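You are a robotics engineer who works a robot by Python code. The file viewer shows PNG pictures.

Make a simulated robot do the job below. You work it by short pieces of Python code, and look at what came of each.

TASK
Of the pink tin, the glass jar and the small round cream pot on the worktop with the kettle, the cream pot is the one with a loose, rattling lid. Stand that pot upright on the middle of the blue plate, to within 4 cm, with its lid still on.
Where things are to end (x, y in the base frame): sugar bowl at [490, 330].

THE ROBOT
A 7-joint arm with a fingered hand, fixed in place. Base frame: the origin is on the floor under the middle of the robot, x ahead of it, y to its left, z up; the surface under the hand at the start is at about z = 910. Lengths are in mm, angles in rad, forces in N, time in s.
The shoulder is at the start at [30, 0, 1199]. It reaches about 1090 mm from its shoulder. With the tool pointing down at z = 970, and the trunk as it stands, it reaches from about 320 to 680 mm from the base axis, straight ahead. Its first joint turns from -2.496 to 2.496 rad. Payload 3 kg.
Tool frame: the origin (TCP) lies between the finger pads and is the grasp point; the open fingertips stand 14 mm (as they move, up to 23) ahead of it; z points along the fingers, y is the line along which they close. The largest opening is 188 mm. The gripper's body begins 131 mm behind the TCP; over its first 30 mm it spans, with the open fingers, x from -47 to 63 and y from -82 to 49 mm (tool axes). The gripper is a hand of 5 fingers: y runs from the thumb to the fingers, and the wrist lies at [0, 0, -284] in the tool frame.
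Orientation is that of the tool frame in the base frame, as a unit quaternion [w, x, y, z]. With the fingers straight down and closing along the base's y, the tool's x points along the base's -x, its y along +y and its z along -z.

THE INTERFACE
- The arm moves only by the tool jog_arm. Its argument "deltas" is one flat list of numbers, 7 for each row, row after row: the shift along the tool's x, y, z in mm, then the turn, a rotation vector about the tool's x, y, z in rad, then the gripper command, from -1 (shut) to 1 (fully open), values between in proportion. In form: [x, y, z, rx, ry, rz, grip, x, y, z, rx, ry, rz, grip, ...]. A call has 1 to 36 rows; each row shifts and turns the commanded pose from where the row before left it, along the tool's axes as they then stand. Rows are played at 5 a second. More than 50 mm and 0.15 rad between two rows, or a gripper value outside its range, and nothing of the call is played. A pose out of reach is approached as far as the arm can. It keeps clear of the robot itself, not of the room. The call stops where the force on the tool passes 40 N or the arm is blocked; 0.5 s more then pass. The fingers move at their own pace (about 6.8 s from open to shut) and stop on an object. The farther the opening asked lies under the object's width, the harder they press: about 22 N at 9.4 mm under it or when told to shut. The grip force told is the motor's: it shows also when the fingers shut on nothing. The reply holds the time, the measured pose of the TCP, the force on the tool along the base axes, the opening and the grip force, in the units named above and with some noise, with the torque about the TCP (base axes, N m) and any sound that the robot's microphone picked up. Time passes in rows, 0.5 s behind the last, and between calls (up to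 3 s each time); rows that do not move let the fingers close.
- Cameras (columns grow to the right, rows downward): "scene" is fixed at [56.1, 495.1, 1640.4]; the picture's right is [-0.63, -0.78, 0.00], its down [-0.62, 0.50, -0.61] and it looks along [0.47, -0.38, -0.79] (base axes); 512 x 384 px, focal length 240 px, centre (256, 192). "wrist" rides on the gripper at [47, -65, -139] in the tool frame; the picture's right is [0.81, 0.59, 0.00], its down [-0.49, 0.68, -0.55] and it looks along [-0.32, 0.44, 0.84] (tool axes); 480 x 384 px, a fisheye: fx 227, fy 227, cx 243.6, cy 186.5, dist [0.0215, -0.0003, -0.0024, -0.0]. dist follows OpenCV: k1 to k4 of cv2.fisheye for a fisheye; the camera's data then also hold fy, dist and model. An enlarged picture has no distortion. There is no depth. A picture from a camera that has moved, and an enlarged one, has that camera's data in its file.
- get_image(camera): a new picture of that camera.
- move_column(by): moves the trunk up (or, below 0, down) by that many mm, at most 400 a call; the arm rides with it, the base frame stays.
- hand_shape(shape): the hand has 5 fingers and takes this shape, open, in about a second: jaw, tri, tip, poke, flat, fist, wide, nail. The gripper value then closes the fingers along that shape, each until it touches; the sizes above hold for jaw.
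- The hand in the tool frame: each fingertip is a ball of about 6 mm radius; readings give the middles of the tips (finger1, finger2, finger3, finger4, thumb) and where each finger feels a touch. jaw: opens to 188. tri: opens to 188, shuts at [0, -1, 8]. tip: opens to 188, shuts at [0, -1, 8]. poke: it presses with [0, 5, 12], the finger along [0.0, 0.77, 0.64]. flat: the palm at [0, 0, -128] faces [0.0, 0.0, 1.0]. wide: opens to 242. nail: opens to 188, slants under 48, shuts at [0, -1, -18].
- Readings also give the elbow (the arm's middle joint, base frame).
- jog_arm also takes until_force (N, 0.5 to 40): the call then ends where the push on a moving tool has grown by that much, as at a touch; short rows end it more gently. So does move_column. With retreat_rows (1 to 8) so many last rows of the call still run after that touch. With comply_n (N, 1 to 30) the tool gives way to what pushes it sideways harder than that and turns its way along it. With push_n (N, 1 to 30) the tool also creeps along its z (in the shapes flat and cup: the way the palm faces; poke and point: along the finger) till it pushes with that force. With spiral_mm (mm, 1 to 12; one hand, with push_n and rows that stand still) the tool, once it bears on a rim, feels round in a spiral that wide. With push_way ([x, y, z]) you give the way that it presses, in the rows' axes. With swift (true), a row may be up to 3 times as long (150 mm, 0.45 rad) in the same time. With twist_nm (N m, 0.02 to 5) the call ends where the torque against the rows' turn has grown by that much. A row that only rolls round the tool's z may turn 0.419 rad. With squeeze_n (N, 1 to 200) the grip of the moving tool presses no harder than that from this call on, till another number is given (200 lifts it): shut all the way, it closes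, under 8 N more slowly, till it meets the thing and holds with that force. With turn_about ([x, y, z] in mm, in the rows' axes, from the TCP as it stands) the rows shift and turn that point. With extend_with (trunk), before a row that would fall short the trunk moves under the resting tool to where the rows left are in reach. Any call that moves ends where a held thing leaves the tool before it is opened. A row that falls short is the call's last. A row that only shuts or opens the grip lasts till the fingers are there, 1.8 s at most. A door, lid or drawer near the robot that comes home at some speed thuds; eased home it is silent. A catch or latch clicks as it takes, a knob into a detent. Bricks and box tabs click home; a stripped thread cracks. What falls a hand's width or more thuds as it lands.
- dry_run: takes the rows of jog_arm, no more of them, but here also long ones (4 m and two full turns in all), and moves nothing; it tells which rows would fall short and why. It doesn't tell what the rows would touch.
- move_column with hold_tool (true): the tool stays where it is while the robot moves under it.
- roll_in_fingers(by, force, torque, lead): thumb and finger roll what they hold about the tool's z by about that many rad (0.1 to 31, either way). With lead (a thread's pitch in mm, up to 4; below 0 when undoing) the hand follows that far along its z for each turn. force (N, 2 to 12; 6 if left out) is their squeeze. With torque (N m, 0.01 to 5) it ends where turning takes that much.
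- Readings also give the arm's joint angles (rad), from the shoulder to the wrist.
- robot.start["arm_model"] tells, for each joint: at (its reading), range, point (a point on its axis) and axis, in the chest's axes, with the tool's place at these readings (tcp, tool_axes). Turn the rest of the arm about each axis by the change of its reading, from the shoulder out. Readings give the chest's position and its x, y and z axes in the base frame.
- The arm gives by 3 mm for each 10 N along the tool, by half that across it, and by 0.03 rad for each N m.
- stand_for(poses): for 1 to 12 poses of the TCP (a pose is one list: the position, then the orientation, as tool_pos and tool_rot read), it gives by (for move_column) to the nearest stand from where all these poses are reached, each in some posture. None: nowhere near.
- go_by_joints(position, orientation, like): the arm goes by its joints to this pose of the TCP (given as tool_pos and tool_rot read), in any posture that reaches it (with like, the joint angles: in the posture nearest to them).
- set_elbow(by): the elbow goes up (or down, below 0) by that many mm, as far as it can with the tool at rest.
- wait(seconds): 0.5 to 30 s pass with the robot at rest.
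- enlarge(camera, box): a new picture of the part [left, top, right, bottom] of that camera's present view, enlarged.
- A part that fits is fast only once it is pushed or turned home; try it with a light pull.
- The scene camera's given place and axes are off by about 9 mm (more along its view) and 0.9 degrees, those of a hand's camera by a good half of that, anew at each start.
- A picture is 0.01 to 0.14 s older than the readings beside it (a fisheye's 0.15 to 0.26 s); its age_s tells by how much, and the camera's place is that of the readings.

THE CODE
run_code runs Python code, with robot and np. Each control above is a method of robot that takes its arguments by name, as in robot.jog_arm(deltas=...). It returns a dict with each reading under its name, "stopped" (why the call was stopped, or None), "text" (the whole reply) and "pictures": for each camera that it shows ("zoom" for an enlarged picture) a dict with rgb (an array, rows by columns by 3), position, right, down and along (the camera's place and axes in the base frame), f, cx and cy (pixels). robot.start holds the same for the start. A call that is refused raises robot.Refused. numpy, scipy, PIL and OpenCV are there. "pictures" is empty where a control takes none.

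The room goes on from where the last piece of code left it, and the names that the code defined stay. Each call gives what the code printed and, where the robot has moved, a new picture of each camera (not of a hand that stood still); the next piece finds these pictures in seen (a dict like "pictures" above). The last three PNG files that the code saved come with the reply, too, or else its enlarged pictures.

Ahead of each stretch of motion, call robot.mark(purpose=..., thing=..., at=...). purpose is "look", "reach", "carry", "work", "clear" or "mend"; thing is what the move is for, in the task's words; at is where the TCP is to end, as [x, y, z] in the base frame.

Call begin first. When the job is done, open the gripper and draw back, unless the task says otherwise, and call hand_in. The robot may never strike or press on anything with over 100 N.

Request:
begin()

```text
The code runs in /workdir/runs/start0.
time: 0.0
tool_pos: [552.0, 41.3, 1178.9]
tool_rot: [0.0, 0.0, 1.0, 0.0]
force: [-0.3, 0.4, 0.3]
ft_torque: [0.01, -0.02, -0.02]
width: 187.9
finger_force: 0.1
shape: jaw
fingertips: [[95.0, -31.0, 7.2], [58.8, 81.1, 7.7], [-58.5, 80.8, 8.4], [-95.5, -30.7, 8.1], [0.6, -99.5, 7.8]]
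joint angles: [0.101, 0.248, -0.138, 0.255, 0.206, 0.454, -1.527]
elbow: [363.0, 34.1, 1578.4]
trunk travel left (down, up): [-308.0, 182.0]
chest position: [0.4, 0.3, 1283.9]
chest axes: [[1.0, 0.0004, 0.0], [-0.0004, 1.0, 0.0], [0.0, 0.0, 1.0]]
at 0 s; pictures: scene, wrist
```

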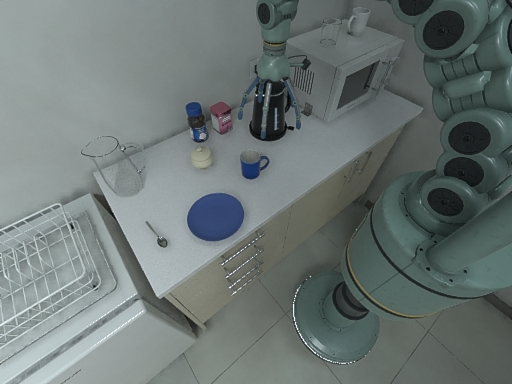

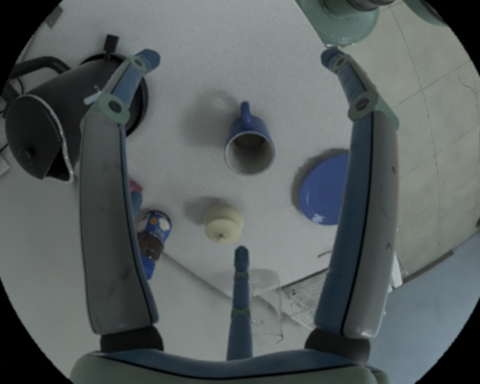

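```python
print(robot.start.keys())
for k,v in robot.start['pictures'].items():
    print(k,{a:b for a,b in v.items() if a!='rgb'})
print(robot.start['arm_model'])
z1=robot.enlarge(camera='scene',box=[170,130,234,178])
z2=robot.enlarge(camera='scene',box=[160,90,290,250])
z3=robot.enlarge(camera='wrist',box=[184,184,264,264])
for z in (z1,z2,z3):
    print(z['text']); print({a:b for a,b in z['pictures']['zoom'].items() if a!='rgb'}, z['pictures']['zoom']['rgb'].shape)
```

```text
dict_keys(['stopped', 'text', 'time', 'tool_pos', 'tool_rot', 'force', 'ft_torque', 'width', 'finger_force', 'shape', 'fingertips', 'joint angles', 'elbow', 'trunk travel left (down, up)', 'chest position', 'chest axes', 'pictures', 'arm_model'])
scene {'position': array([  56.1,  495.1, 1640.4]), 'right': array([-0.6264, -0.7795,  0.    ]), 'down': array([-0.6195,  0.4978, -0.6069]), 'along': array([ 0.4731, -0.3802, -0.7948]), 'f': 240.4, 'cx': 256.0, 'cy': 192.0, 'age_s': 0.102}
wrist {'position': array([ 508.1,  -22.2, 1317. ]), 'right': array([-8.094e-01,  5.873e-01, -2.000e-04]), 'down': array([0.4925, 0.679 , 0.5446]), 'along': array([ 0.32  ,  0.4407, -0.8387]), 'f': 227.0, 'cx': 243.6, 'cy': 186.5, 'fy': 227.0, 'dist': array([ 0.0215, -0.0003, -0.0024, -0.    ]), 'model': 'fisheye', 'age_s': 0.191}
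{'at': [0.10193, 0.24853, -0.13753, 0.25534, 0.20525, 0.45326, -1.52681], 'range': [[-2.46091, 2.46091], [-0.41888, 0.64577], [-0.62832, 0.62832], [-0.29671, 0.64577], [-2.86234, 2.86234], [-0.68068, 0.68068], [-3.00197, 3.00197]], 'point': [[30.0, 0.0, -85.0], [73.6, -4.5, 112.0], [155.9, -4.5, 200.7], [365.5, 33.0, 294.2], [424.7, 35.6, 281.5], [554.0, 41.2, 177.9], [554.0, 41.2, 117.9]], 'axis': [[0.0, 0.0, -1.0], [0.305, 2.9845, 0.0], [1.4617, -0.1494, -1.3568], [-0.3422, 3.9045, -0.7986], [0.9769, 0.0428, -0.2096], [-0.1314, 2.9971, -0.0009], [-0.0002, -0.0003, -1.0]], 'slides': [False, False, False, False, False, False, False], 'tcp': [553.9, 41.1, -106.0], 'tool_axes': [[-1.0, 0.0001, 0.0002], [0.0001, 1.0, -0.0003], [-0.0002, -0.0003, -1.0]]}
8.00 times; it has an f, cx and cy of its own
{'position': array([  56.1,  495.1, 1640.4]), 'right': array([-0.6264, -0.7795,  0.    ]), 'down': array([-0.6195,  0.4978, -0.6069]), 'along': array([ 0.4731, -0.3802, -0.7948]), 'f': 1923.2, 'cx': 688.0, 'cy': 496.0, 'age_s': 0.102} (384, 512, 3)
2.40 times; it has an f, cx and cy of its own
{'position': array([  56.1,  495.1, 1640.4]), 'right': array([-0.6264, -0.7795,  0.    ]), 'down': array([-0.6195,  0.4978, -0.6069]), 'along': array([ 0.4731, -0.3802, -0.7948]), 'f': 577.0, 'cx': 330.4, 'cy': 244.8, 'age_s': 0.102} (384, 512, 3)
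5.65 times; it has an f, cx and cy of its own
{'position': array([ 508.1,  -22.2, 1317. ]), 'right': array([-8.094e-01,  5.873e-01, -2.000e-04]), 'down': array([0.4925, 0.679 , 0.5446]), 'along': array([ 0.32  ,  0.4407, -0.8387]), 'f': 1282.9, 'cx': 358.6, 'cy': 14.3, 'age_s': 0.191} (480, 480, 3)
at 0 s; pictures: 002_zoom.png, 003_zoom.png, 004_zoom.png
```

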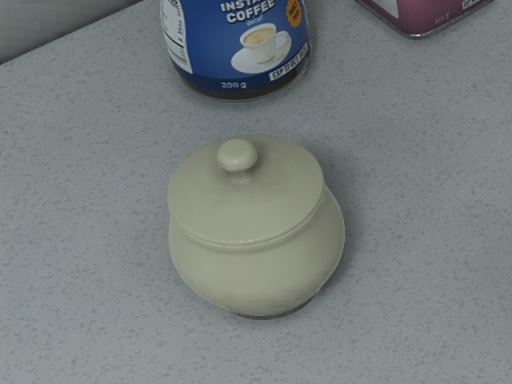

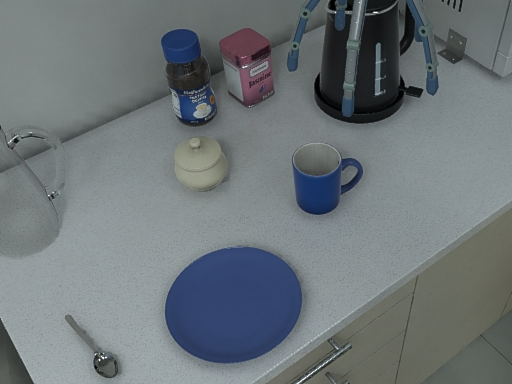

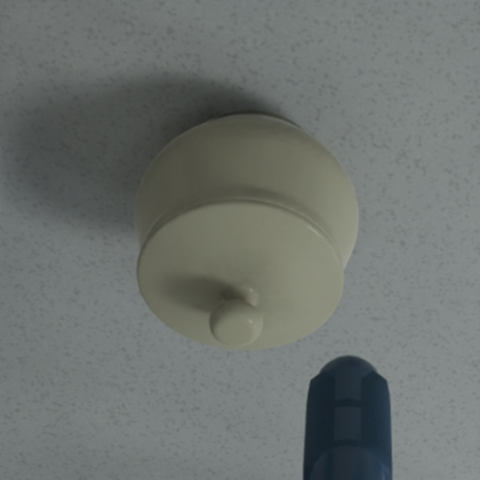

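```python
import cv2
from PIL import Image
def ray(c,u,v):
    x=(u-c['cx'])/c['f']; y=(v-c['cy'])/c.get('fy',c['f'])
    if c.get('model')=='fisheye':
        td=np.hypot(x,y); k=c['dist']; t=td
        for _ in range(20): t=td/(1+k[0]*t*t+k[1]*t**4+k[2]*t**6+k[3]*t**8)
        d=np.array([x/td*np.sin(t),y/td*np.sin(t),np.cos(t)])
    else: d=np.array([x,y,1.])
    d=d[0]*c['right']+d[1]*c['down']+d[2]*c['along']
    return np.array(c['position']),d/np.linalg.norm(d)
def onz(c,u,v,z):
    p,d=ray(c,u,v); return p+d*(z-p[2])/d[2]
def tri(rays):
    A=np.zeros((3,3));b=np.zeros(3)
    for p,d in rays:
        M=np.eye(3)-np.outer(d,d);A+=M;b+=M@p
    X=np.linalg.solve(A,b)
    return X,[np.linalg.norm(np.cross(X-p,d)) for p,d in rays]
def proj(c,P):
    P=np.atleast_2d(P)-c['position']
    x=P@c['right'];y=P@c['down'];z=P@c['along']
    if c.get('model')=='fisheye':
        r=np.hypot(x,y);t=np.arctan2(r,z);k=c['dist'];td=t*(1+k[0]*t*t+k[1]*t**4+k[2]*t**6+k[3]*t**8)
        return np.c_[c['cx']+c['f']*td*x/r,c['cy']+c['f']*td*y/r]
    return np.c_[c['cx']+c['f']*x/z,c['cy']+c['f']*y/z]
c1=z1['pictures']['zoom'];c2=z2['pictures']['zoom'];c3=z3['pictures']['zoom']
S=robot.start['pictures']['scene'];W=robot.start['pictures']['wrist']
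np.set_printoptions(precision=2,suppress=True)
print('knob',tri([ray(c1,237,155),ray(c3,236,323)]))
print('lid',tri([ray(c1,245.5,188),ray(c3,240.5,275)]))
print('mug rim',tri([ray(c2,316.5,159),ray(W,249,153.5)]))
for z in (910,920,930):
  print(z,[onz(c2,*p,z) for p in [(166,310),(302,295),(238,247),(229,362)]])
print('jar',onz(c1,243,60,910),onz(c1,243,100,910))
print('pot foot',onz(c1,268,319,910),onz(c3,254,112,910))
z4=robot.enlarge(camera='scene',box=[176,185,256,245])
z5=robot.enlarge(camera='wrist',box=[280,140,370,235])
z6=robot.enlarge(camera='wrist',box=[110,170,230,290])
```

```text
knob (array([742.23, 226.77, 995.02]), [np.float64(0.4901989753257187), np.float64(0.4901989753254584)])
lid (array([742.41, 226.33, 972.13]), [np.float64(0.00666294347755731), np.float64(0.006662943477533054)])
mug rim (array([585.56,  99.55, 999.8 ]), [np.float64(1.6366107598845063), np.float64(1.636610759884678)])
910 [array([548.1 , 408.93, 910.  ]), array([443.91, 237.85, 910.  ]), array([579.36, 262.84, 910.  ]), array([419.96, 382.05, 910.  ])]
920 [array([541.36, 410.11, 920.  ]), array([438.6 , 241.38, 920.  ]), array([572.19, 266.02, 920.  ]), array([414.98, 383.6 , 920.  ])]
930 [array([534.63, 411.29, 930.  ]), array([433.29, 244.9 , 930.  ]), array([565.03, 269.2 , 930.  ]), array([409.99, 385.14, 930.  ])]
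jar [899.05 147.59 910.  ] [869.11 165.43 910.  ]
pot foot [715.3  242.27 910.  ] [724.31 204.74 910.  ]
at 0 s; pictures: 005_zoom.png, 006_zoom.png, 007_zoom.png
```

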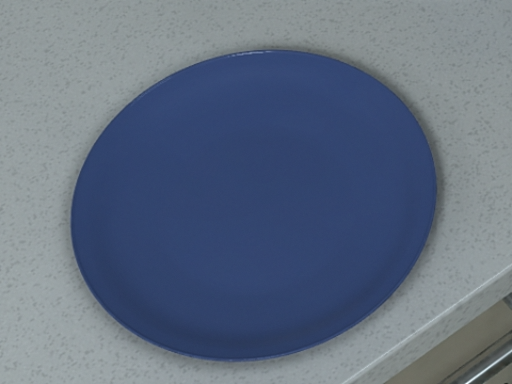

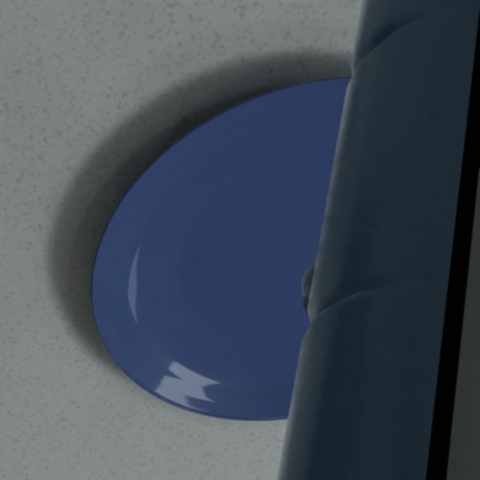

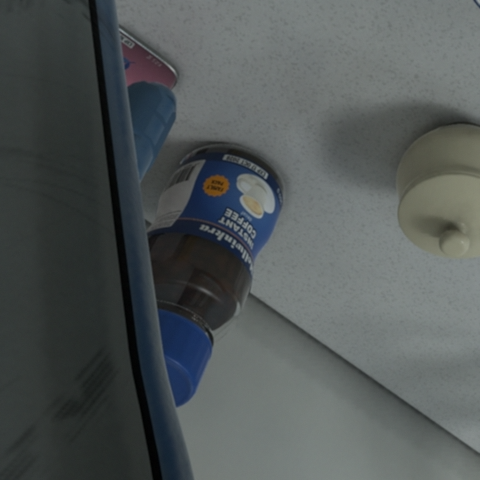

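```python
from scipy.optimize import least_squares
from scipy.spatial.transform import Rotation as Rot
c4=z4['pictures']['zoom'];c5=z5['pictures']['zoom'];c6=z6['pictures']['zoom']
def fitcircle(obs,x0):
    def f(x):
        return [np.linalg.norm(onz(c,u,v,x[2])[:2]-x[:2])-x[3] for c,pts in obs for u,v in pts]
    r=least_squares(f,x0);return r.x,np.abs(r.fun).max()
print('plate',fitcircle([(c4,[(71,222),(437,190),(268,50),(230,361),(110,313),(380,306),(395,96),(124,108)]),(c5,[(92,290),(250,420),(340,78),(160,158),(130,378)])],[490,330,925,95]))
print('lid',fitcircle([(c1,[(167,196),(324,180),(250,134),(240,243),(185,228),(305,219)]),(c3,[(138,270),(343,282),(240,201),(245,350),(170,218)])],[742,226,972,37]))
print('jar cap',onz(c2,180,42,1065), tri([ray(c1,259,37),ray(c6,259,206)]))
def overlay(c,ctr,prof,name):
    im=cv2.resize(c['rgb'],None,fx=2,fy=2,interpolation=cv2.INTER_CUBIC).copy()
    a=np.linspace(0,2*np.pi,100)
    for (z,r),col in zip(prof,[(255,0,0),(0,255,0),(0,0,255),(255,255,0),(255,0,255),(0,255,255),(255,255,255)]):
        p=proj(c,np.c_[ctr[0]+r*np.cos(a),ctr[1]+r*np.sin(a),np.full(100,z)])
        cv2.polylines(im,[(p*2*16).astype(np.int32)],True,col,1,cv2.LINE_AA,4)
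    Image.fromarray(im).save(name)
prof=[(910,29),(940,43),(965,36),(972,37),(995,9)]
overlay(c1,(742.3,226.5),prof,'a.png');overlay(c3,(742.3,226.5),prof,'b.png')
for P in ([742,226,945],[742,226,1050],[490,330,955]):
    print(robot.stand_for(poses=[P+[0,0,1,0]])['text'])
```

```text
plate (array([490.11, 326.68, 925.48,  98.42]), np.float64(2.387693048451169))
lid (array([741.62, 226.65, 973.62,  38.35]), np.float64(1.2464749316506314))
jar cap [ 901.27  146.81 1065.  ] (array([855.33, 153.23, 956.71]), [np.float64(0.6127529128054687), np.float64(0.6127529128051098)])
by: None
by: None
by: 0.0
at 0 s; pictures: scene, wrist, a.png, b.png
```

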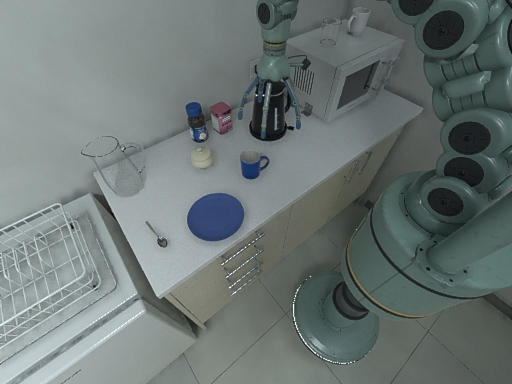

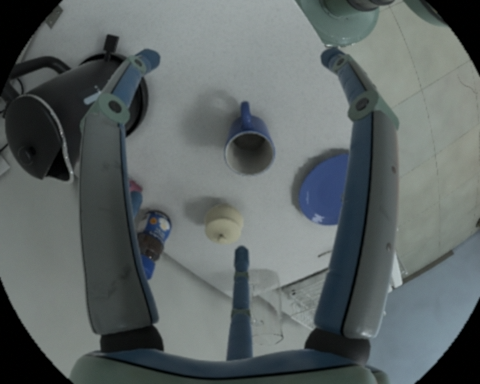

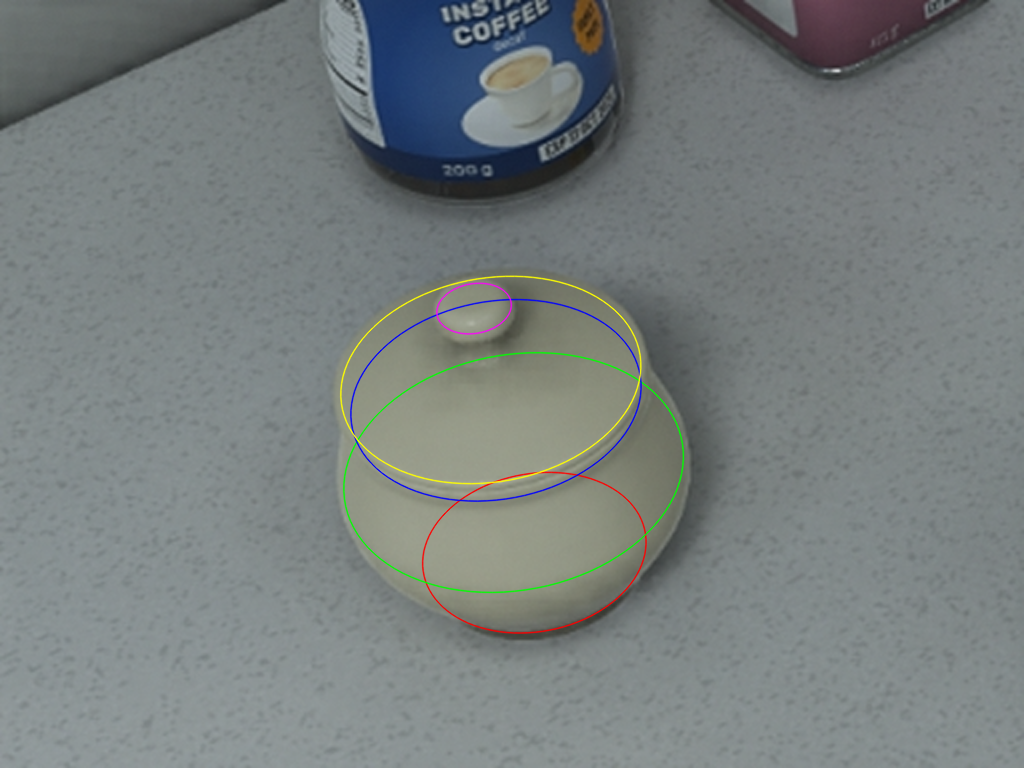

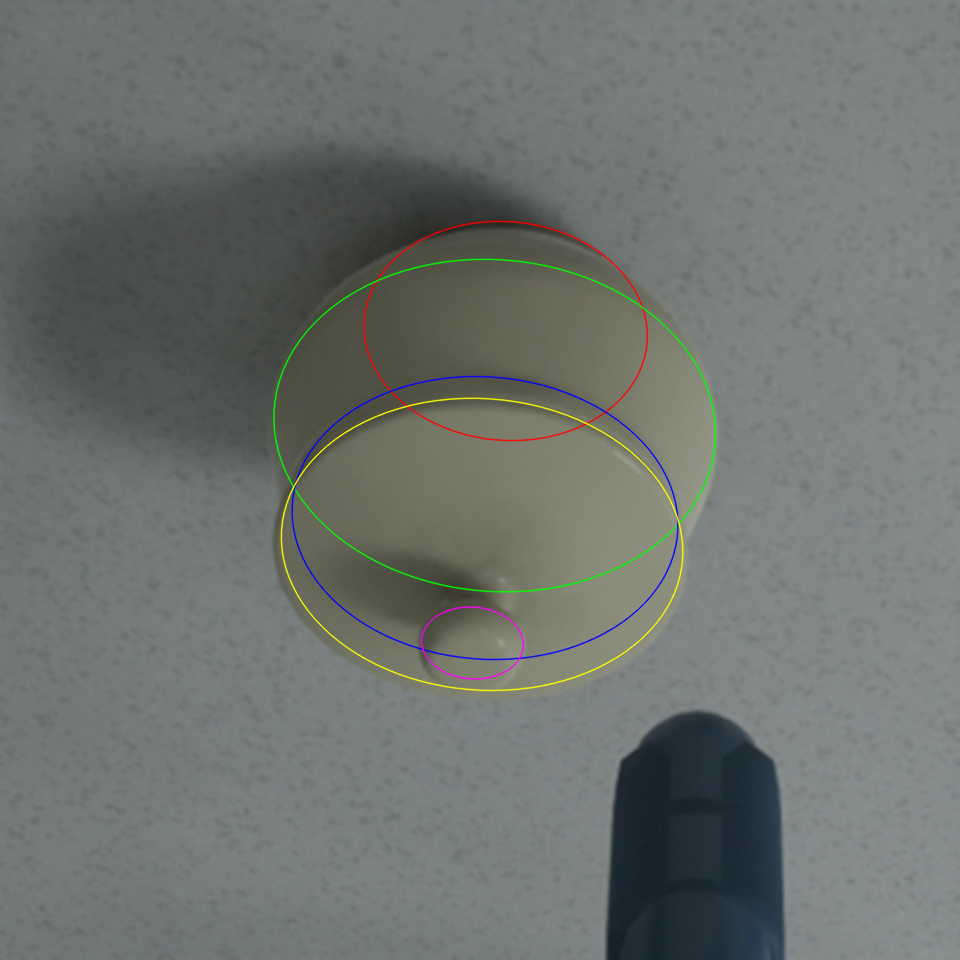

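```python
def quat(R):
    q=R.as_quat();return [float(q[3]),float(q[0]),float(q[1]),float(q[2])]
def fromq(q): return Rot.from_quat([q[1],q[2],q[3],q[0]])
R0=fromq([0,0,1,0])
def ori(az,tilt,roll):
    # fingers lean toward azimuth az by tilt; roll about the vertical before leaning (0: tool y is left of az)
    return Rot.from_euler('z',az,degrees=True)*Rot.from_euler('y',-tilt,degrees=True)*Rot.from_euler('z',roll,degrees=True)*R0
azp=np.degrees(np.arctan2(226.5,742-30));azl=np.degrees(np.arctan2(328,490-30))
print(azp,azl,ori(azp,15,0).as_matrix())
for t in (4,6,8,10,12,14,16,18,20,25):
    a=[742,226.5,948]+quat(ori(azp,t,0));b=[735,230,1000]+quat(ori(azp,t,0));c=[490,328,955]+quat(ori(azl,t,0))
    print(t,[robot.stand_for(poses=p)['text'] for p in ([a],[b],[c],[a,b,c])])
```

```text
17.646802629191324 35.49052078244711 [[-0.92 -0.3   0.25]
 [-0.29  0.95  0.08]
 [-0.26 -0.   -0.97]]
4 ['by: None', 'by: None', 'by: 0.0', 'by: None']
6 ['by: None', 'by: None', 'by: 0.0', 'by: None']
8 ['by: None', 'by: None', 'by: 0.0', 'by: None']
10 ['by: None', 'by: None', 'by: 0.0', 'by: None']
12 ['by: None', 'by: None', 'by: 0.0', 'by: None']
14 ['by: None', 'by: None', 'by: 0.0', 'by: None']
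16 ['by: None', 'by: 0.0', 'by: 0.0', 'by: None']
18 ['by: 0.0', 'by: 0.0', 'by: 0.0', 'by: 0.0']
20 ['by: 0.0', 'by: 0.0', 'by: 0.0', 'by: 0.0']
25 ['by: 0.0', 'by: 0.0', 'by: 0.0', 'by: 0.0']
at 0 s; pictures: scene, wrist
```

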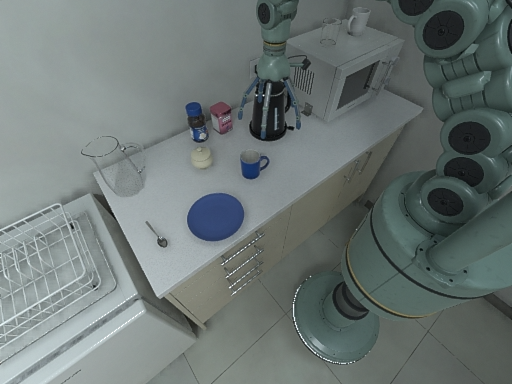

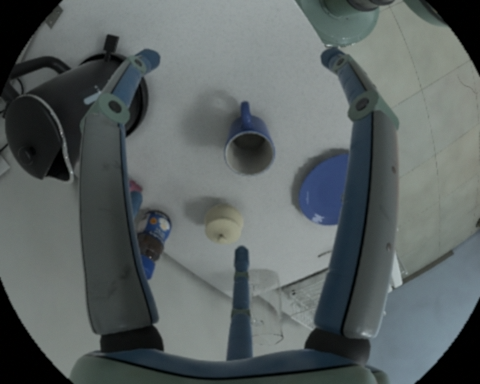

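```python
M=robot.start['arm_model'];q0=np.array(M['at']);rng=np.array(M['range']);pts=np.array(M['point']);axs=np.array(M['axis'])
chest=np.array(robot.start['chest position'])
def fk(q,dz=0):
    R=np.eye(3);t=np.zeros(3)
    for i in range(7):
        Ri=Rot.from_rotvec(axs[i]*(q[i]-q0[i])).as_matrix();ti=pts[i]-Ri@pts[i]
        t=R@ti+t;R=R@Ri
    return R@np.array(M['tcp'])+t+chest+[0,0,dz],R@np.array(M['tool_axes']).T
def ik(P,R,dz=0,qi=None):
    def f(q):
        p,r=fk(q,dz);return np.r_[p-P,300*Rot.from_matrix(r@R.as_matrix().T).as_rotvec(),0.5*(q-q0)[[2,4]]]
    r=least_squares(f,q0 if qi is None else qi,bounds=(rng[:,0],rng[:,1]));return r.x,np.linalg.norm(r.fun[:6])
for dz in (0,-100,-200,-300):
  for t in (0,5,10,14,18,22):
    print(dz,t,*ik(np.array([742,226.5,948]),ori(azp,t,0),dz))
```

```text
0 0 [-0.26  0.53 -0.03 -0.02 -0.    0.47 -1.57] 114.48856620089784
0 5 [-0.26  0.53 -0.03 -0.02 -0.    0.45 -1.57] 97.9755715278175
0 10 [-0.26  0.54 -0.03 -0.02 -0.    0.43 -1.57] 81.8448574243358
0 14 [-0.26  0.54 -0.03 -0.02 -0.    0.41 -1.57] 69.26990762887665
0 18 [-0.26  0.54 -0.03 -0.02 -0.    0.39 -1.57] 57.04345890139972
0 22 [-0.26  0.55 -0.03 -0.02 -0.    0.37 -1.57] 45.229086913261824
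-100 0 [-0.26  0.48 -0.02 -0.02  0.01  0.53 -1.57] 100.31328351676198
-100 5 [-0.26  0.48 -0.02 -0.02  0.01  0.51 -1.57] 82.95700685980479
-100 10 [-0.26  0.48 -0.02 -0.02  0.01  0.49 -1.57] 65.82044741797745
-100 14 [-0.26  0.48 -0.02 -0.02  0.01  0.47 -1.57] 52.302889934990844
-100 18 [-0.26  0.49 -0.02 -0.02  0.01  0.46 -1.57] 38.98910712828347
-100 22 [-0.26  0.49 -0.02 -0.02  0.    0.44 -1.57] 25.91662194736942
-200 0 [-0.26  0.42 -0.02 -0.02  0.01  0.58 -1.57] 97.89966028557059
-200 5 [-0.26  0.43 -0.02 -0.02  0.01  0.56 -1.57] 80.10146117122599
-200 10 [-0.26  0.43 -0.02 -0.02  0.01  0.54 -1.57] 62.41590348193795
-200 14 [-0.26  0.43 -0.02 -0.02  0.01  0.53 -1.57] 48.370242328330086
-200 18 [-0.26  0.43 -0.02 -0.02  0.01  0.52 -1.57] 34.43664986145655
-200 22 [-0.26  0.43 -0.02 -0.02  0.01  0.5  -1.57] 20.637472491126577
-300 0 [-0.26  0.37 -0.02 -0.02  0.02  0.62 -1.57] 106.77137240081493
-300 5 [-0.26  0.37 -0.02 -0.02  0.02  0.61 -1.57] 88.8003273173474
-300 10 [-0.26  0.37 -0.02 -0.02  0.02  0.59 -1.57] 70.87170004628642
-300 14 [-0.26  0.38 -0.02 -0.02  0.02  0.58 -1.57] 56.57535863382887
-300 18 [-0.26  0.38 -0.02 -0.02  0.02  0.56 -1.57] 42.33498265248325
-300 22 [-0.26  0.38 -0.02 -0.02  0.02  0.55 -1.57] 28.1656067179046
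at 0 s; pictures: none, as the robot has not moved
```

```python
def rows_from(poses,P,R):
    out=[]
    for p,r,g in poses:
        d=R.inv().apply(np.array(p,float)-P);w=(R.inv()*r).as_rotvec()
        out+=[*map(float,d),*map(float,w),float(g)];P=np.array(p,float);R=r
    return out
Pc=np.array(robot.start['tool_pos']);Rc=fromq(robot.start['tool_rot'])
for t in (10,14,16,18,20,22,25):
    R=ori(azp,t,0);G=np.array([742,226.5,945.]);zt=R.apply([0,0,1])
    r=robot.dry_run(deltas=rows_from([(G-110*zt,R,1),(G,R,1)],Pc,Rc))
    print(t,r['text'])
```

```text
10 would fall short: row 1, 2 (row 1: the arm can't take that pose from this posture; short by 37.0 mm and 0.052 rad; no clear posture reaches the last pose from here; it does with the tool turned by [0.227, -0.122, 0.035] rad about the base axes; with extend_with the robot looks for a place from which the rows are in reach)
fingertips at the last pose, as now bent (base frame): [[665.0, 169.0, 920.0], [665.0, 286.0, 926.0], [776.0, 321.0, 947.0], [844.0, 225.0, 953.0], [776.0, 131.0, 937.0]]
14 would fall short: row 2 (row 2: the arm can't take that pose from this posture; short by 62.0 mm and 0.0 rad; no clear posture reaches the last pose from here; it does with the tool turned by [0.227, -0.122, 0.052] rad about the base axes; with extend_with the robot looks for a place from which the rows are in reach)
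fingertips at the last pose, as now bent (base frame): [[667.0, 169.0, 914.0], [667.0, 287.0, 922.0], [776.0, 321.0, 951.0], [843.0, 225.0, 960.0], [776.0, 132.0, 937.0]]
16 would fall short: row 2 (row 2: the arm can't take that pose from this posture; short by 26.0 mm and 0.0 rad; no clear posture reaches the last pose from here; it does with the tool turned by [0.227, -0.122, 0.052] rad about the base axes; with extend_with the robot looks for a place from which the rows are in reach)
fingertips at the last pose, as now bent (base frame): [[668.0, 170.0, 911.0], [667.0, 287.0, 920.0], [776.0, 321.0, 953.0], [842.0, 225.0, 963.0], [776.0, 132.0, 937.0]]
18 every row is in reach
fingertips at the last pose, as now bent (base frame): [[670.0, 170.0, 908.0], [668.0, 287.0, 919.0], [775.0, 321.0, 955.0], [842.0, 225.0, 966.0], [777.0, 132.0, 937.0]]
20 every row is in reach
fingertips at the last pose, as now bent (base frame): [[671.0, 170.0, 905.0], [669.0, 287.0, 917.0], [775.0, 321.0, 957.0], [841.0, 225.0, 969.0], [777.0, 132.0, 937.0]]
22 every row is in reach
fingertips at the last pose, as now bent (base frame): [[672.0, 171.0, 902.0], [670.0, 288.0, 915.0], [774.0, 321.0, 959.0], [840.0, 224.0, 973.0], [777.0, 132.0, 937.0]]
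25 every row is in reach
fingertips at the last pose, as now bent (base frame): [[674.0, 172.0, 897.0], [672.0, 288.0, 912.0], [774.0, 321.0, 962.0], [839.0, 224.0, 977.0], [777.0, 132.0, 937.0]]
at 0 s; pictures: scene, wrist
```

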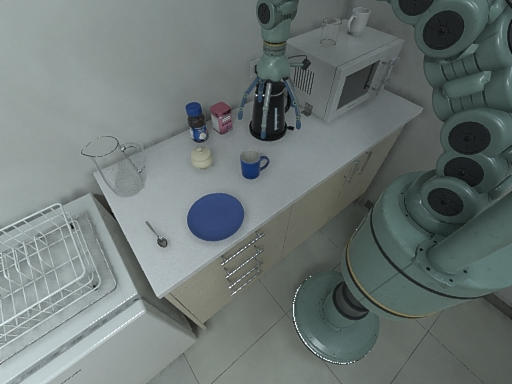

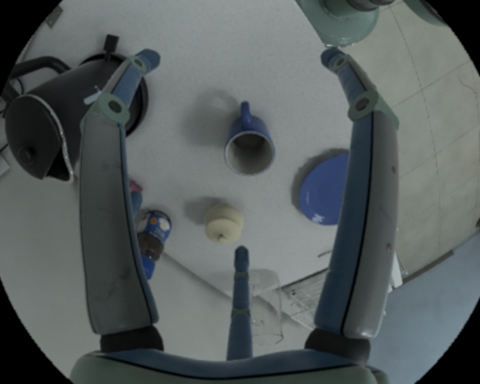

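```python
z7=robot.enlarge(camera='scene',box=[220,55,330,145]);c7=z7['pictures']['zoom']
z8=robot.enlarge(camera='wrist',box=[200,236,284,370]);c8=z8['pictures']['zoom']
def grid(c,name,k=2,step=50):
    im=cv2.resize(c['rgb'],None,fx=k,fy=k,interpolation=cv2.INTER_CUBIC).astype(float)
    im=np.clip(im*1.5,0,255).astype(np.uint8)
    Image.fromarray(im).save(name)
grid(c7,'a.png');grid(c8,'b.png');grid(c1,'c.png')
```

```text
at 0 s; pictures: a.png, b.png, c.png
```

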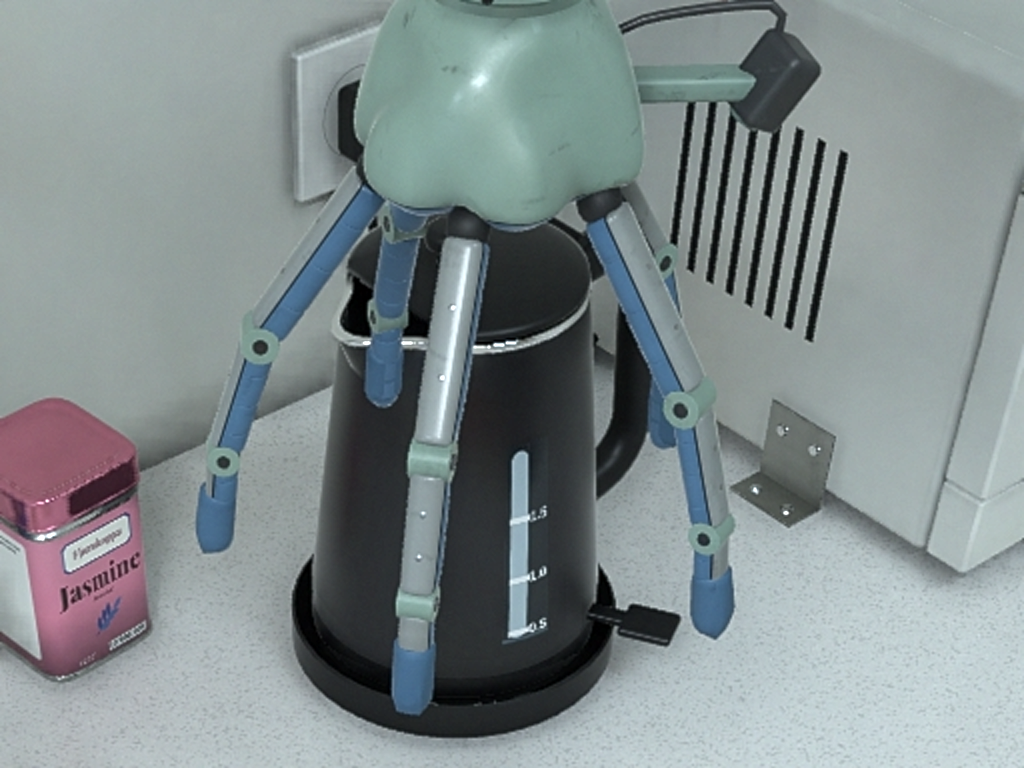

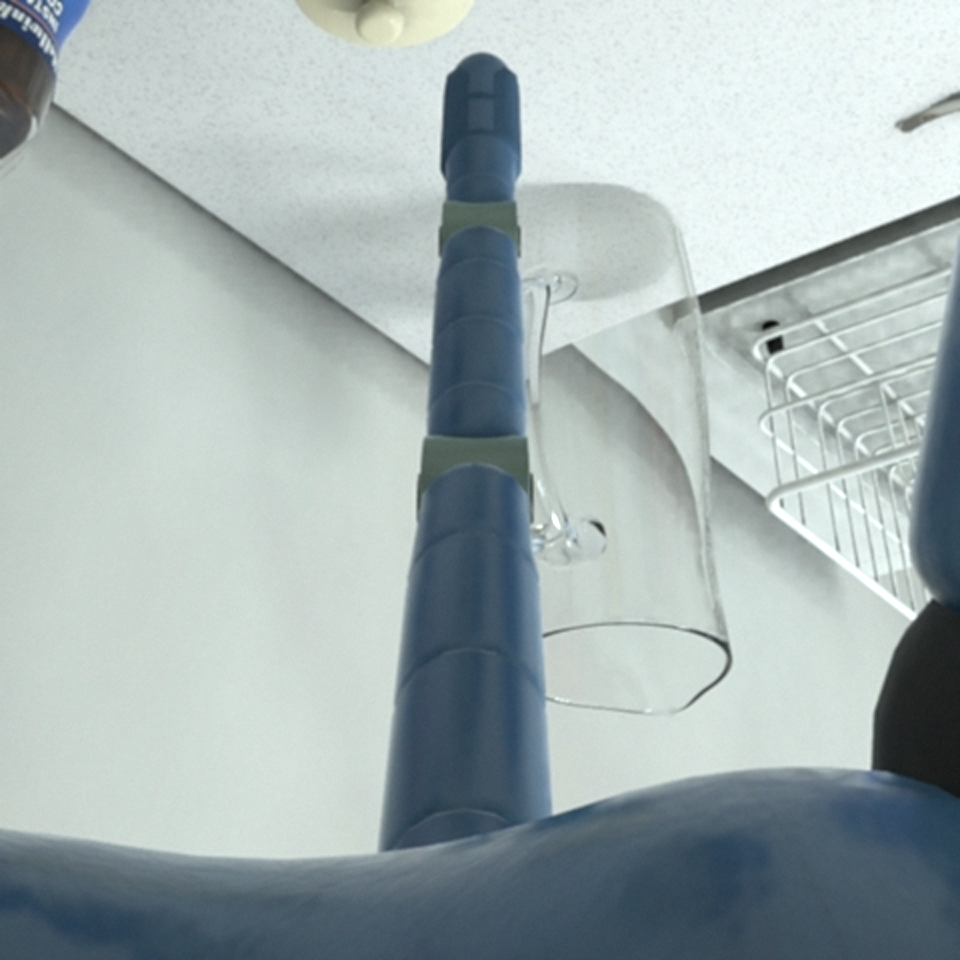

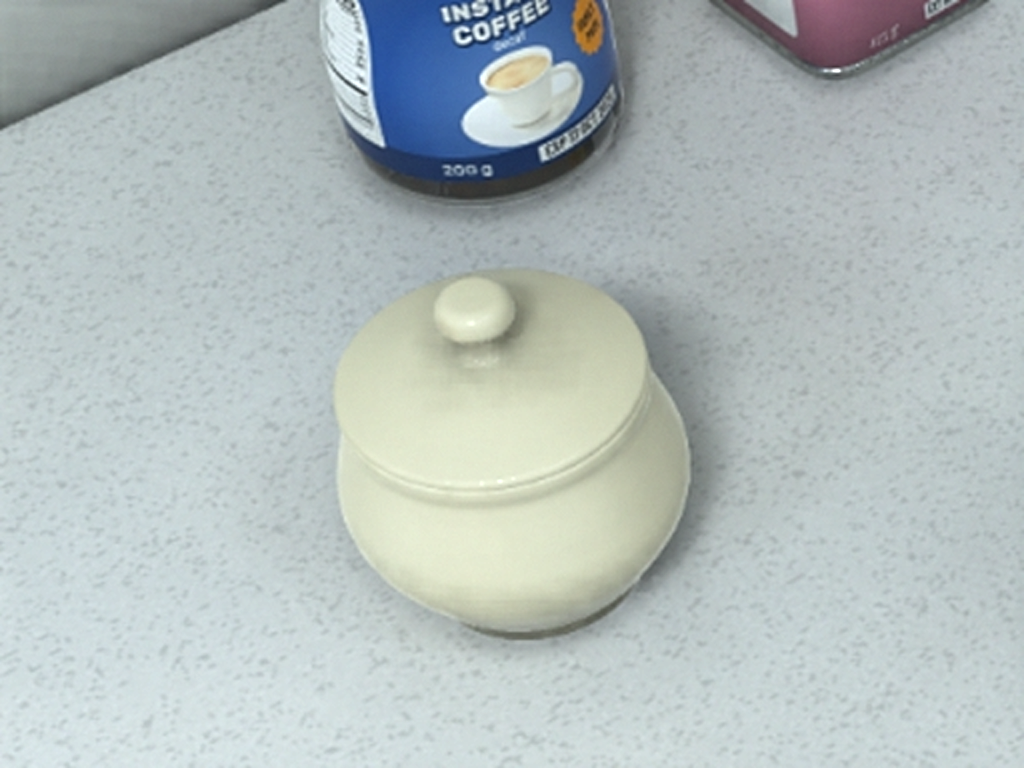

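```python
# silhouette rays -> envelope r(z)
def env(c,pix,ctr,zs):
    out=[]
    for u,v in pix:
        out.append([np.linalg.norm(onz(c,u,v,z)[:2]-ctr) for z in zs])
    return np.min(out,axis=0)
zs=np.arange(910,976,4)
sR=np.array([(652,372),(668,397),(682,424),(689,447),(691,467),(688,492),(679,521),(662,551),(640,579),(615,602),(580,621),(540,631)])/2
sL=np.array([(341,445),(338,465),(338,487),(343,513),(357,543),(378,571),(405,595),(440,613),(480,629),(520,632)])/2
ctr=np.array([742,226.6])
print(np.c_[zs,env(c1,sR,ctr,zs),env(c1,sL,ctr,zs)])
# finger joints of finger3 (base azimuth 54) and finger1 (198) from scene zoom
def inplane(c,u,v,az):
    p,d=ray(c,u,v);n=np.array([-np.sin(az),np.cos(az),0]);X=p+d*((Pc-p)@n)/(d@n)-Pc
    return np.hypot(X[0],X[1]),-X[2]
for az,px in ((54,[(370,180),(255,343),(220,460),(212,538)]),(198,[(600,205),(692,405),(712,535),(711,620)])):
    print([np.round(inplane(c7,u/2,v/2,np.radians(az)),1) for u,v in px])
tips=Pc+Rc.apply(np.array([[95,-31,8],[59,81,8],[-59,81,8],[-95,-31,8],[0,-100,8]]))
print(proj(c7,tips)*2);print(proj(c3,tips)[2],proj(W,tips))
grid(c3,'a.png')
```

```text
[[910.    28.67  28.54]
 [914.    32.52  32.26]
 [918.    35.5   34.86]
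 [922.    38.21  37.41]
 [926.    40.47  40.12]
 [930.    42.54  41.8 ]
 [934.    43.92  43.11]
 [938.    44.55  43.81]
 [942.    44.12  43.96]
 [946.    43.06  43.18]
 [950.    42.24  41.87]
 [954.    40.83  40.68]
 [958.    39.8   39.93]
 [962.    39.23  39.65]
 [966.    39.14  39.84]
 [970.    39.53  40.49]
 [974.    40.39  41.59]]
[array([  36.5, -122.1]), array([ 76.4, -65.4]), array([ 91. , -19.3]), array([95.8, 14.3])]
[array([  44.6, -125.5]), array([ 86.2, -68.7]), array([100.9, -23.1]), array([105.8,  11.3])]
[[697.89 606.82]
 [397.91 682.02]
 [199.41 524.09]
 [368.82 378.73]
 [653.27 422.08]]
[368.01 419.57] [[338.99  56.11]
 [355.66 199.32]
 [245.22 256.1 ]
 [135.29 199.16]
 [153.28  55.27]]
at 0 s; pictures: a.png
```

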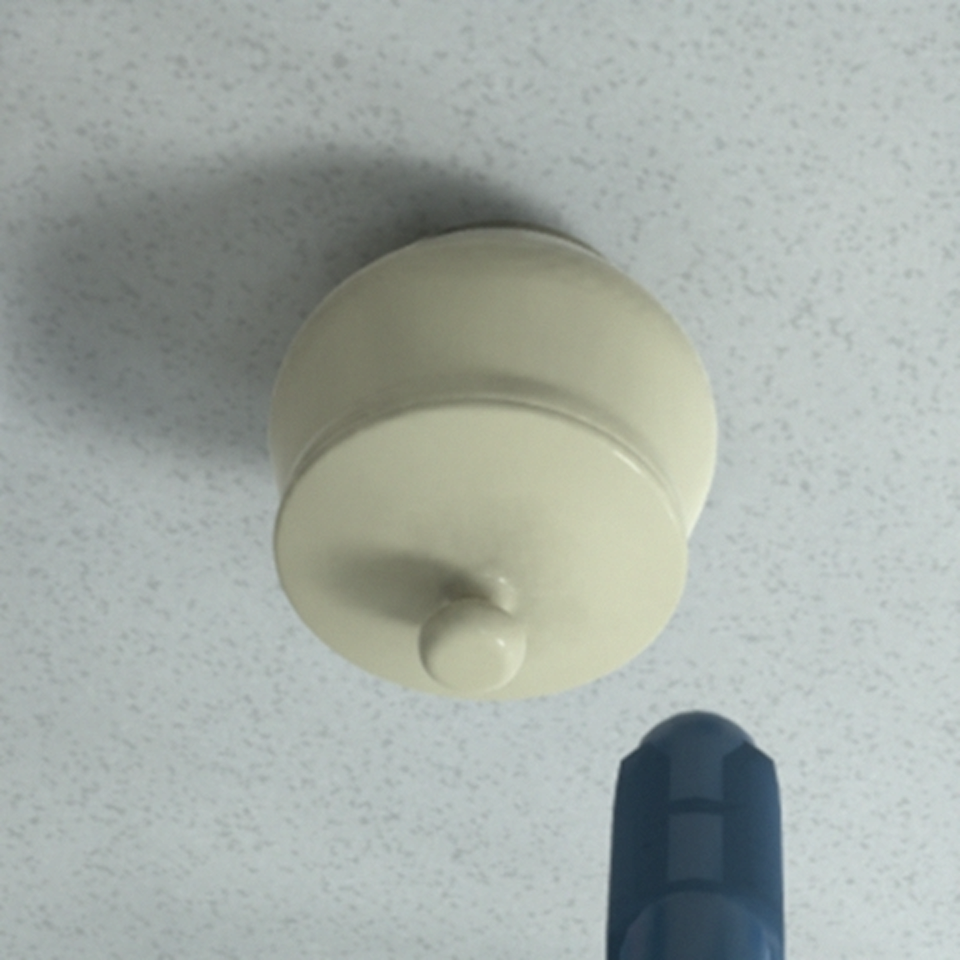

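```python
c9=robot.enlarge(camera='wrist',box=[300,25,370,95])['pictures']['zoom']
c10=robot.enlarge(camera='wrist',box=[112,25,182,95])['pictures']['zoom']
def tipdraw(c,tips,name):
    im=cv2.resize(c['rgb'],None,fx=2,fy=2,interpolation=cv2.INTER_CUBIC).astype(float)
    im=np.clip(im*1.6,0,255).astype(np.uint8)
    for T in tips:
        p=proj(c,T)[0]*2;r=6/np.linalg.norm(T-c['position'])*c['f']*2
        if np.abs(p).max()<3000:
            cv2.circle(im,(int(p[0]),int(p[1])),int(r),(255,0,0),1,cv2.LINE_AA); print(name,p,r)
    Image.fromarray(im).save(name)
tipdraw(c9,tips[:1],'a.png');tipdraw(c10,tips[4:],'b.png');tipdraw(c3,tips[2:3],'c.png')
```

```text
a.png [458.13 509.27] 67.78711759847387
b.png [610.8  520.07] 67.00805314125006
c.png [736.01 839.14] 66.98846944519725
at 0 s; pictures: a.png, b.png, c.png
```

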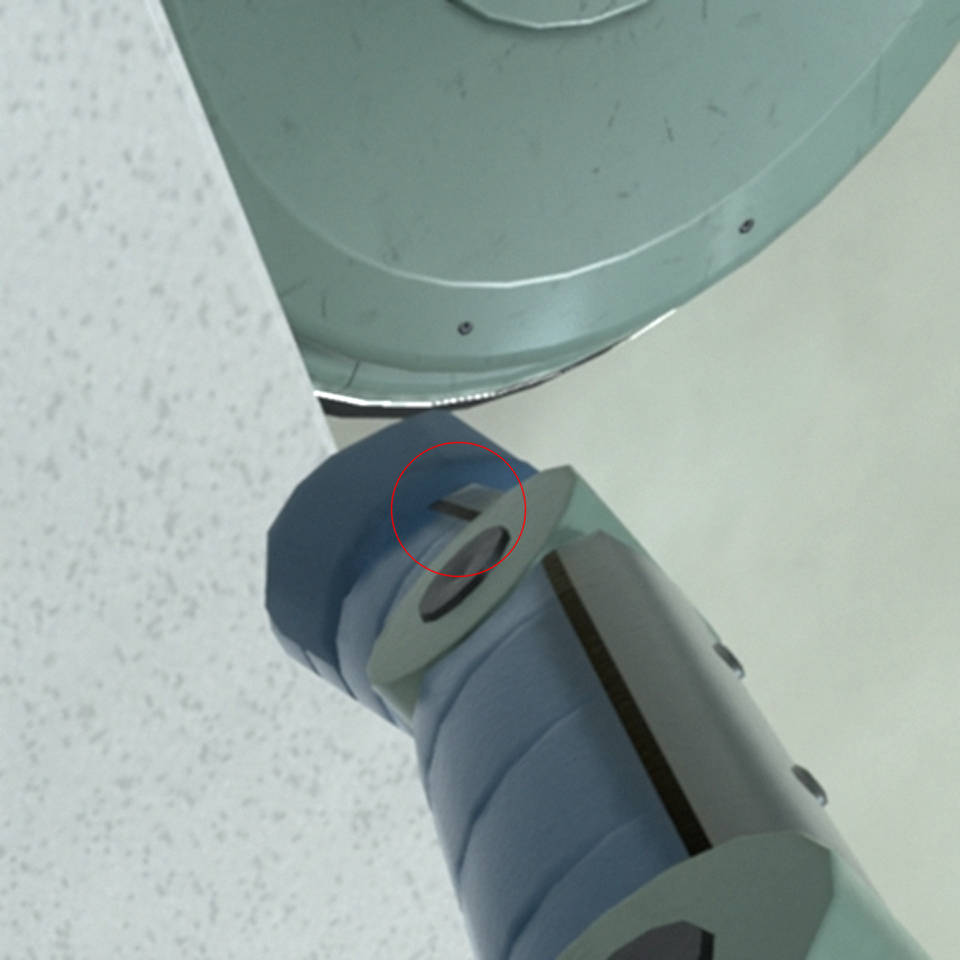

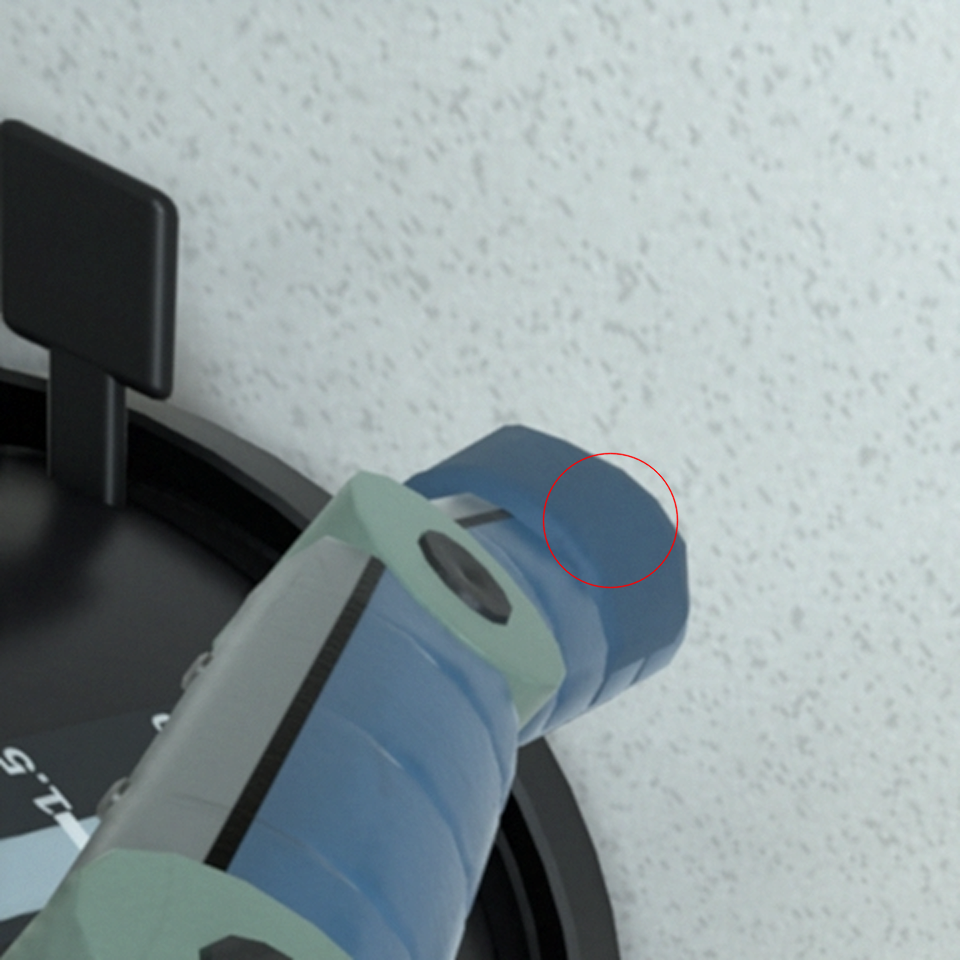

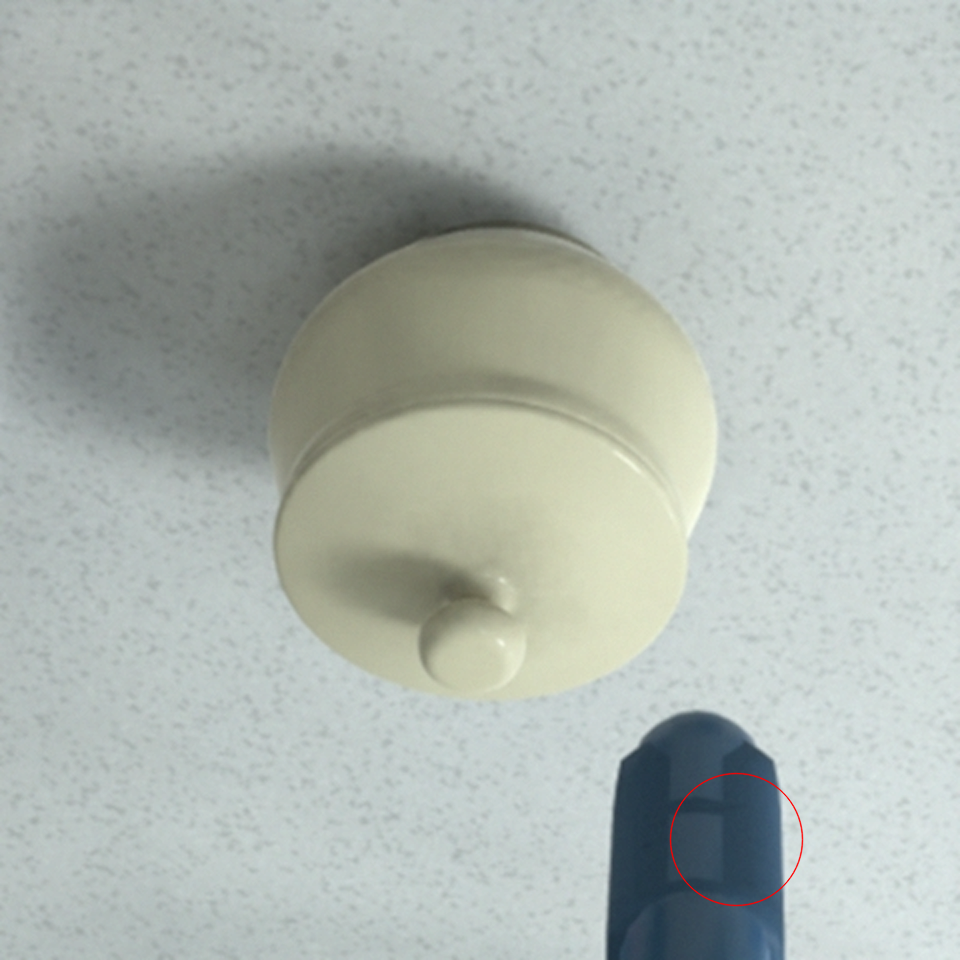

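```python
robot.mark(purpose='reach',thing='cream pot',at=[737,225,951])
r=robot.hand_shape(shape='tri');print(r['text'])
cm=robot.enlarge(camera='scene',box=[224,140,288,188])['pictures']['zoom']
cw=robot.enlarge(camera='wrist',box=[205,95,295,185])['pictures']['zoom']
ch=robot.enlarge(camera='scene',box=[205,45,345,150])['pictures']['zoom']
print('wall',onz(c2,100,125,910),onz(c2,300,35,910),'front',onz(c2,300,350,910),onz(c2,500,213,910))
print('pitcher',onz(S,128,183,910),'handle',onz(c2,64,160,1020),'kettle',onz(c2,360,88,915),'tin',onz(c2,250,93,910),'jar',onz(c2,197,108,910),'spoon',onz(c2,106,364,915),onz(c2,68,316,915))
```

```text
time: 0.9
tool_pos: [552.0, 41.0, 1178.8]
tool_rot: [0.0, 0.0, 1.0, 0.0]
force: [0.0, 0.2, -0.2]
ft_torque: [-0.03, 0.01, 0.02]
width: 187.9
finger_force: 0.0
shape: tri
fingertips: [[134.0, -43.0, -13.3], [58.8, 81.1, 7.7], [-58.5, 80.8, 8.4], [-134.2, -43.0, -14.1], [0.6, -99.5, 7.8]]
joint angles: [0.101, 0.248, -0.138, 0.255, 0.206, 0.454, -1.527]
elbow: [363.0, 34.1, 1578.4]
trunk travel left (down, up): [-308.0, 182.0]
chest position: [0.4, 0.3, 1283.9]
chest axes: [[1.0, 0.0, 0.0], [0.0, 1.0, 0.0], [0.0, 0.0, 1.0]]
wall [986.42 306.93 910.  ] [ 986.52 -166.61  910.  ] front [373.25 294.75 910.  ] [ 366.09 -115.77  910.  ]
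pitcher [841.12 510.43 910.  ] handle [ 806.41  412.92 1020.  ] kettle [ 757.82 -144.61  915.  ] tin [887.96  32.17 910.  ] jar [914.29 138.26 910.  ] spoon [520.21 515.43 915.  ] [624.55 524.89 915.  ]
at 1 s; pictures: scene, wrist, 066_zoom.png, 067_zoom.png, 068_zoom.png
```

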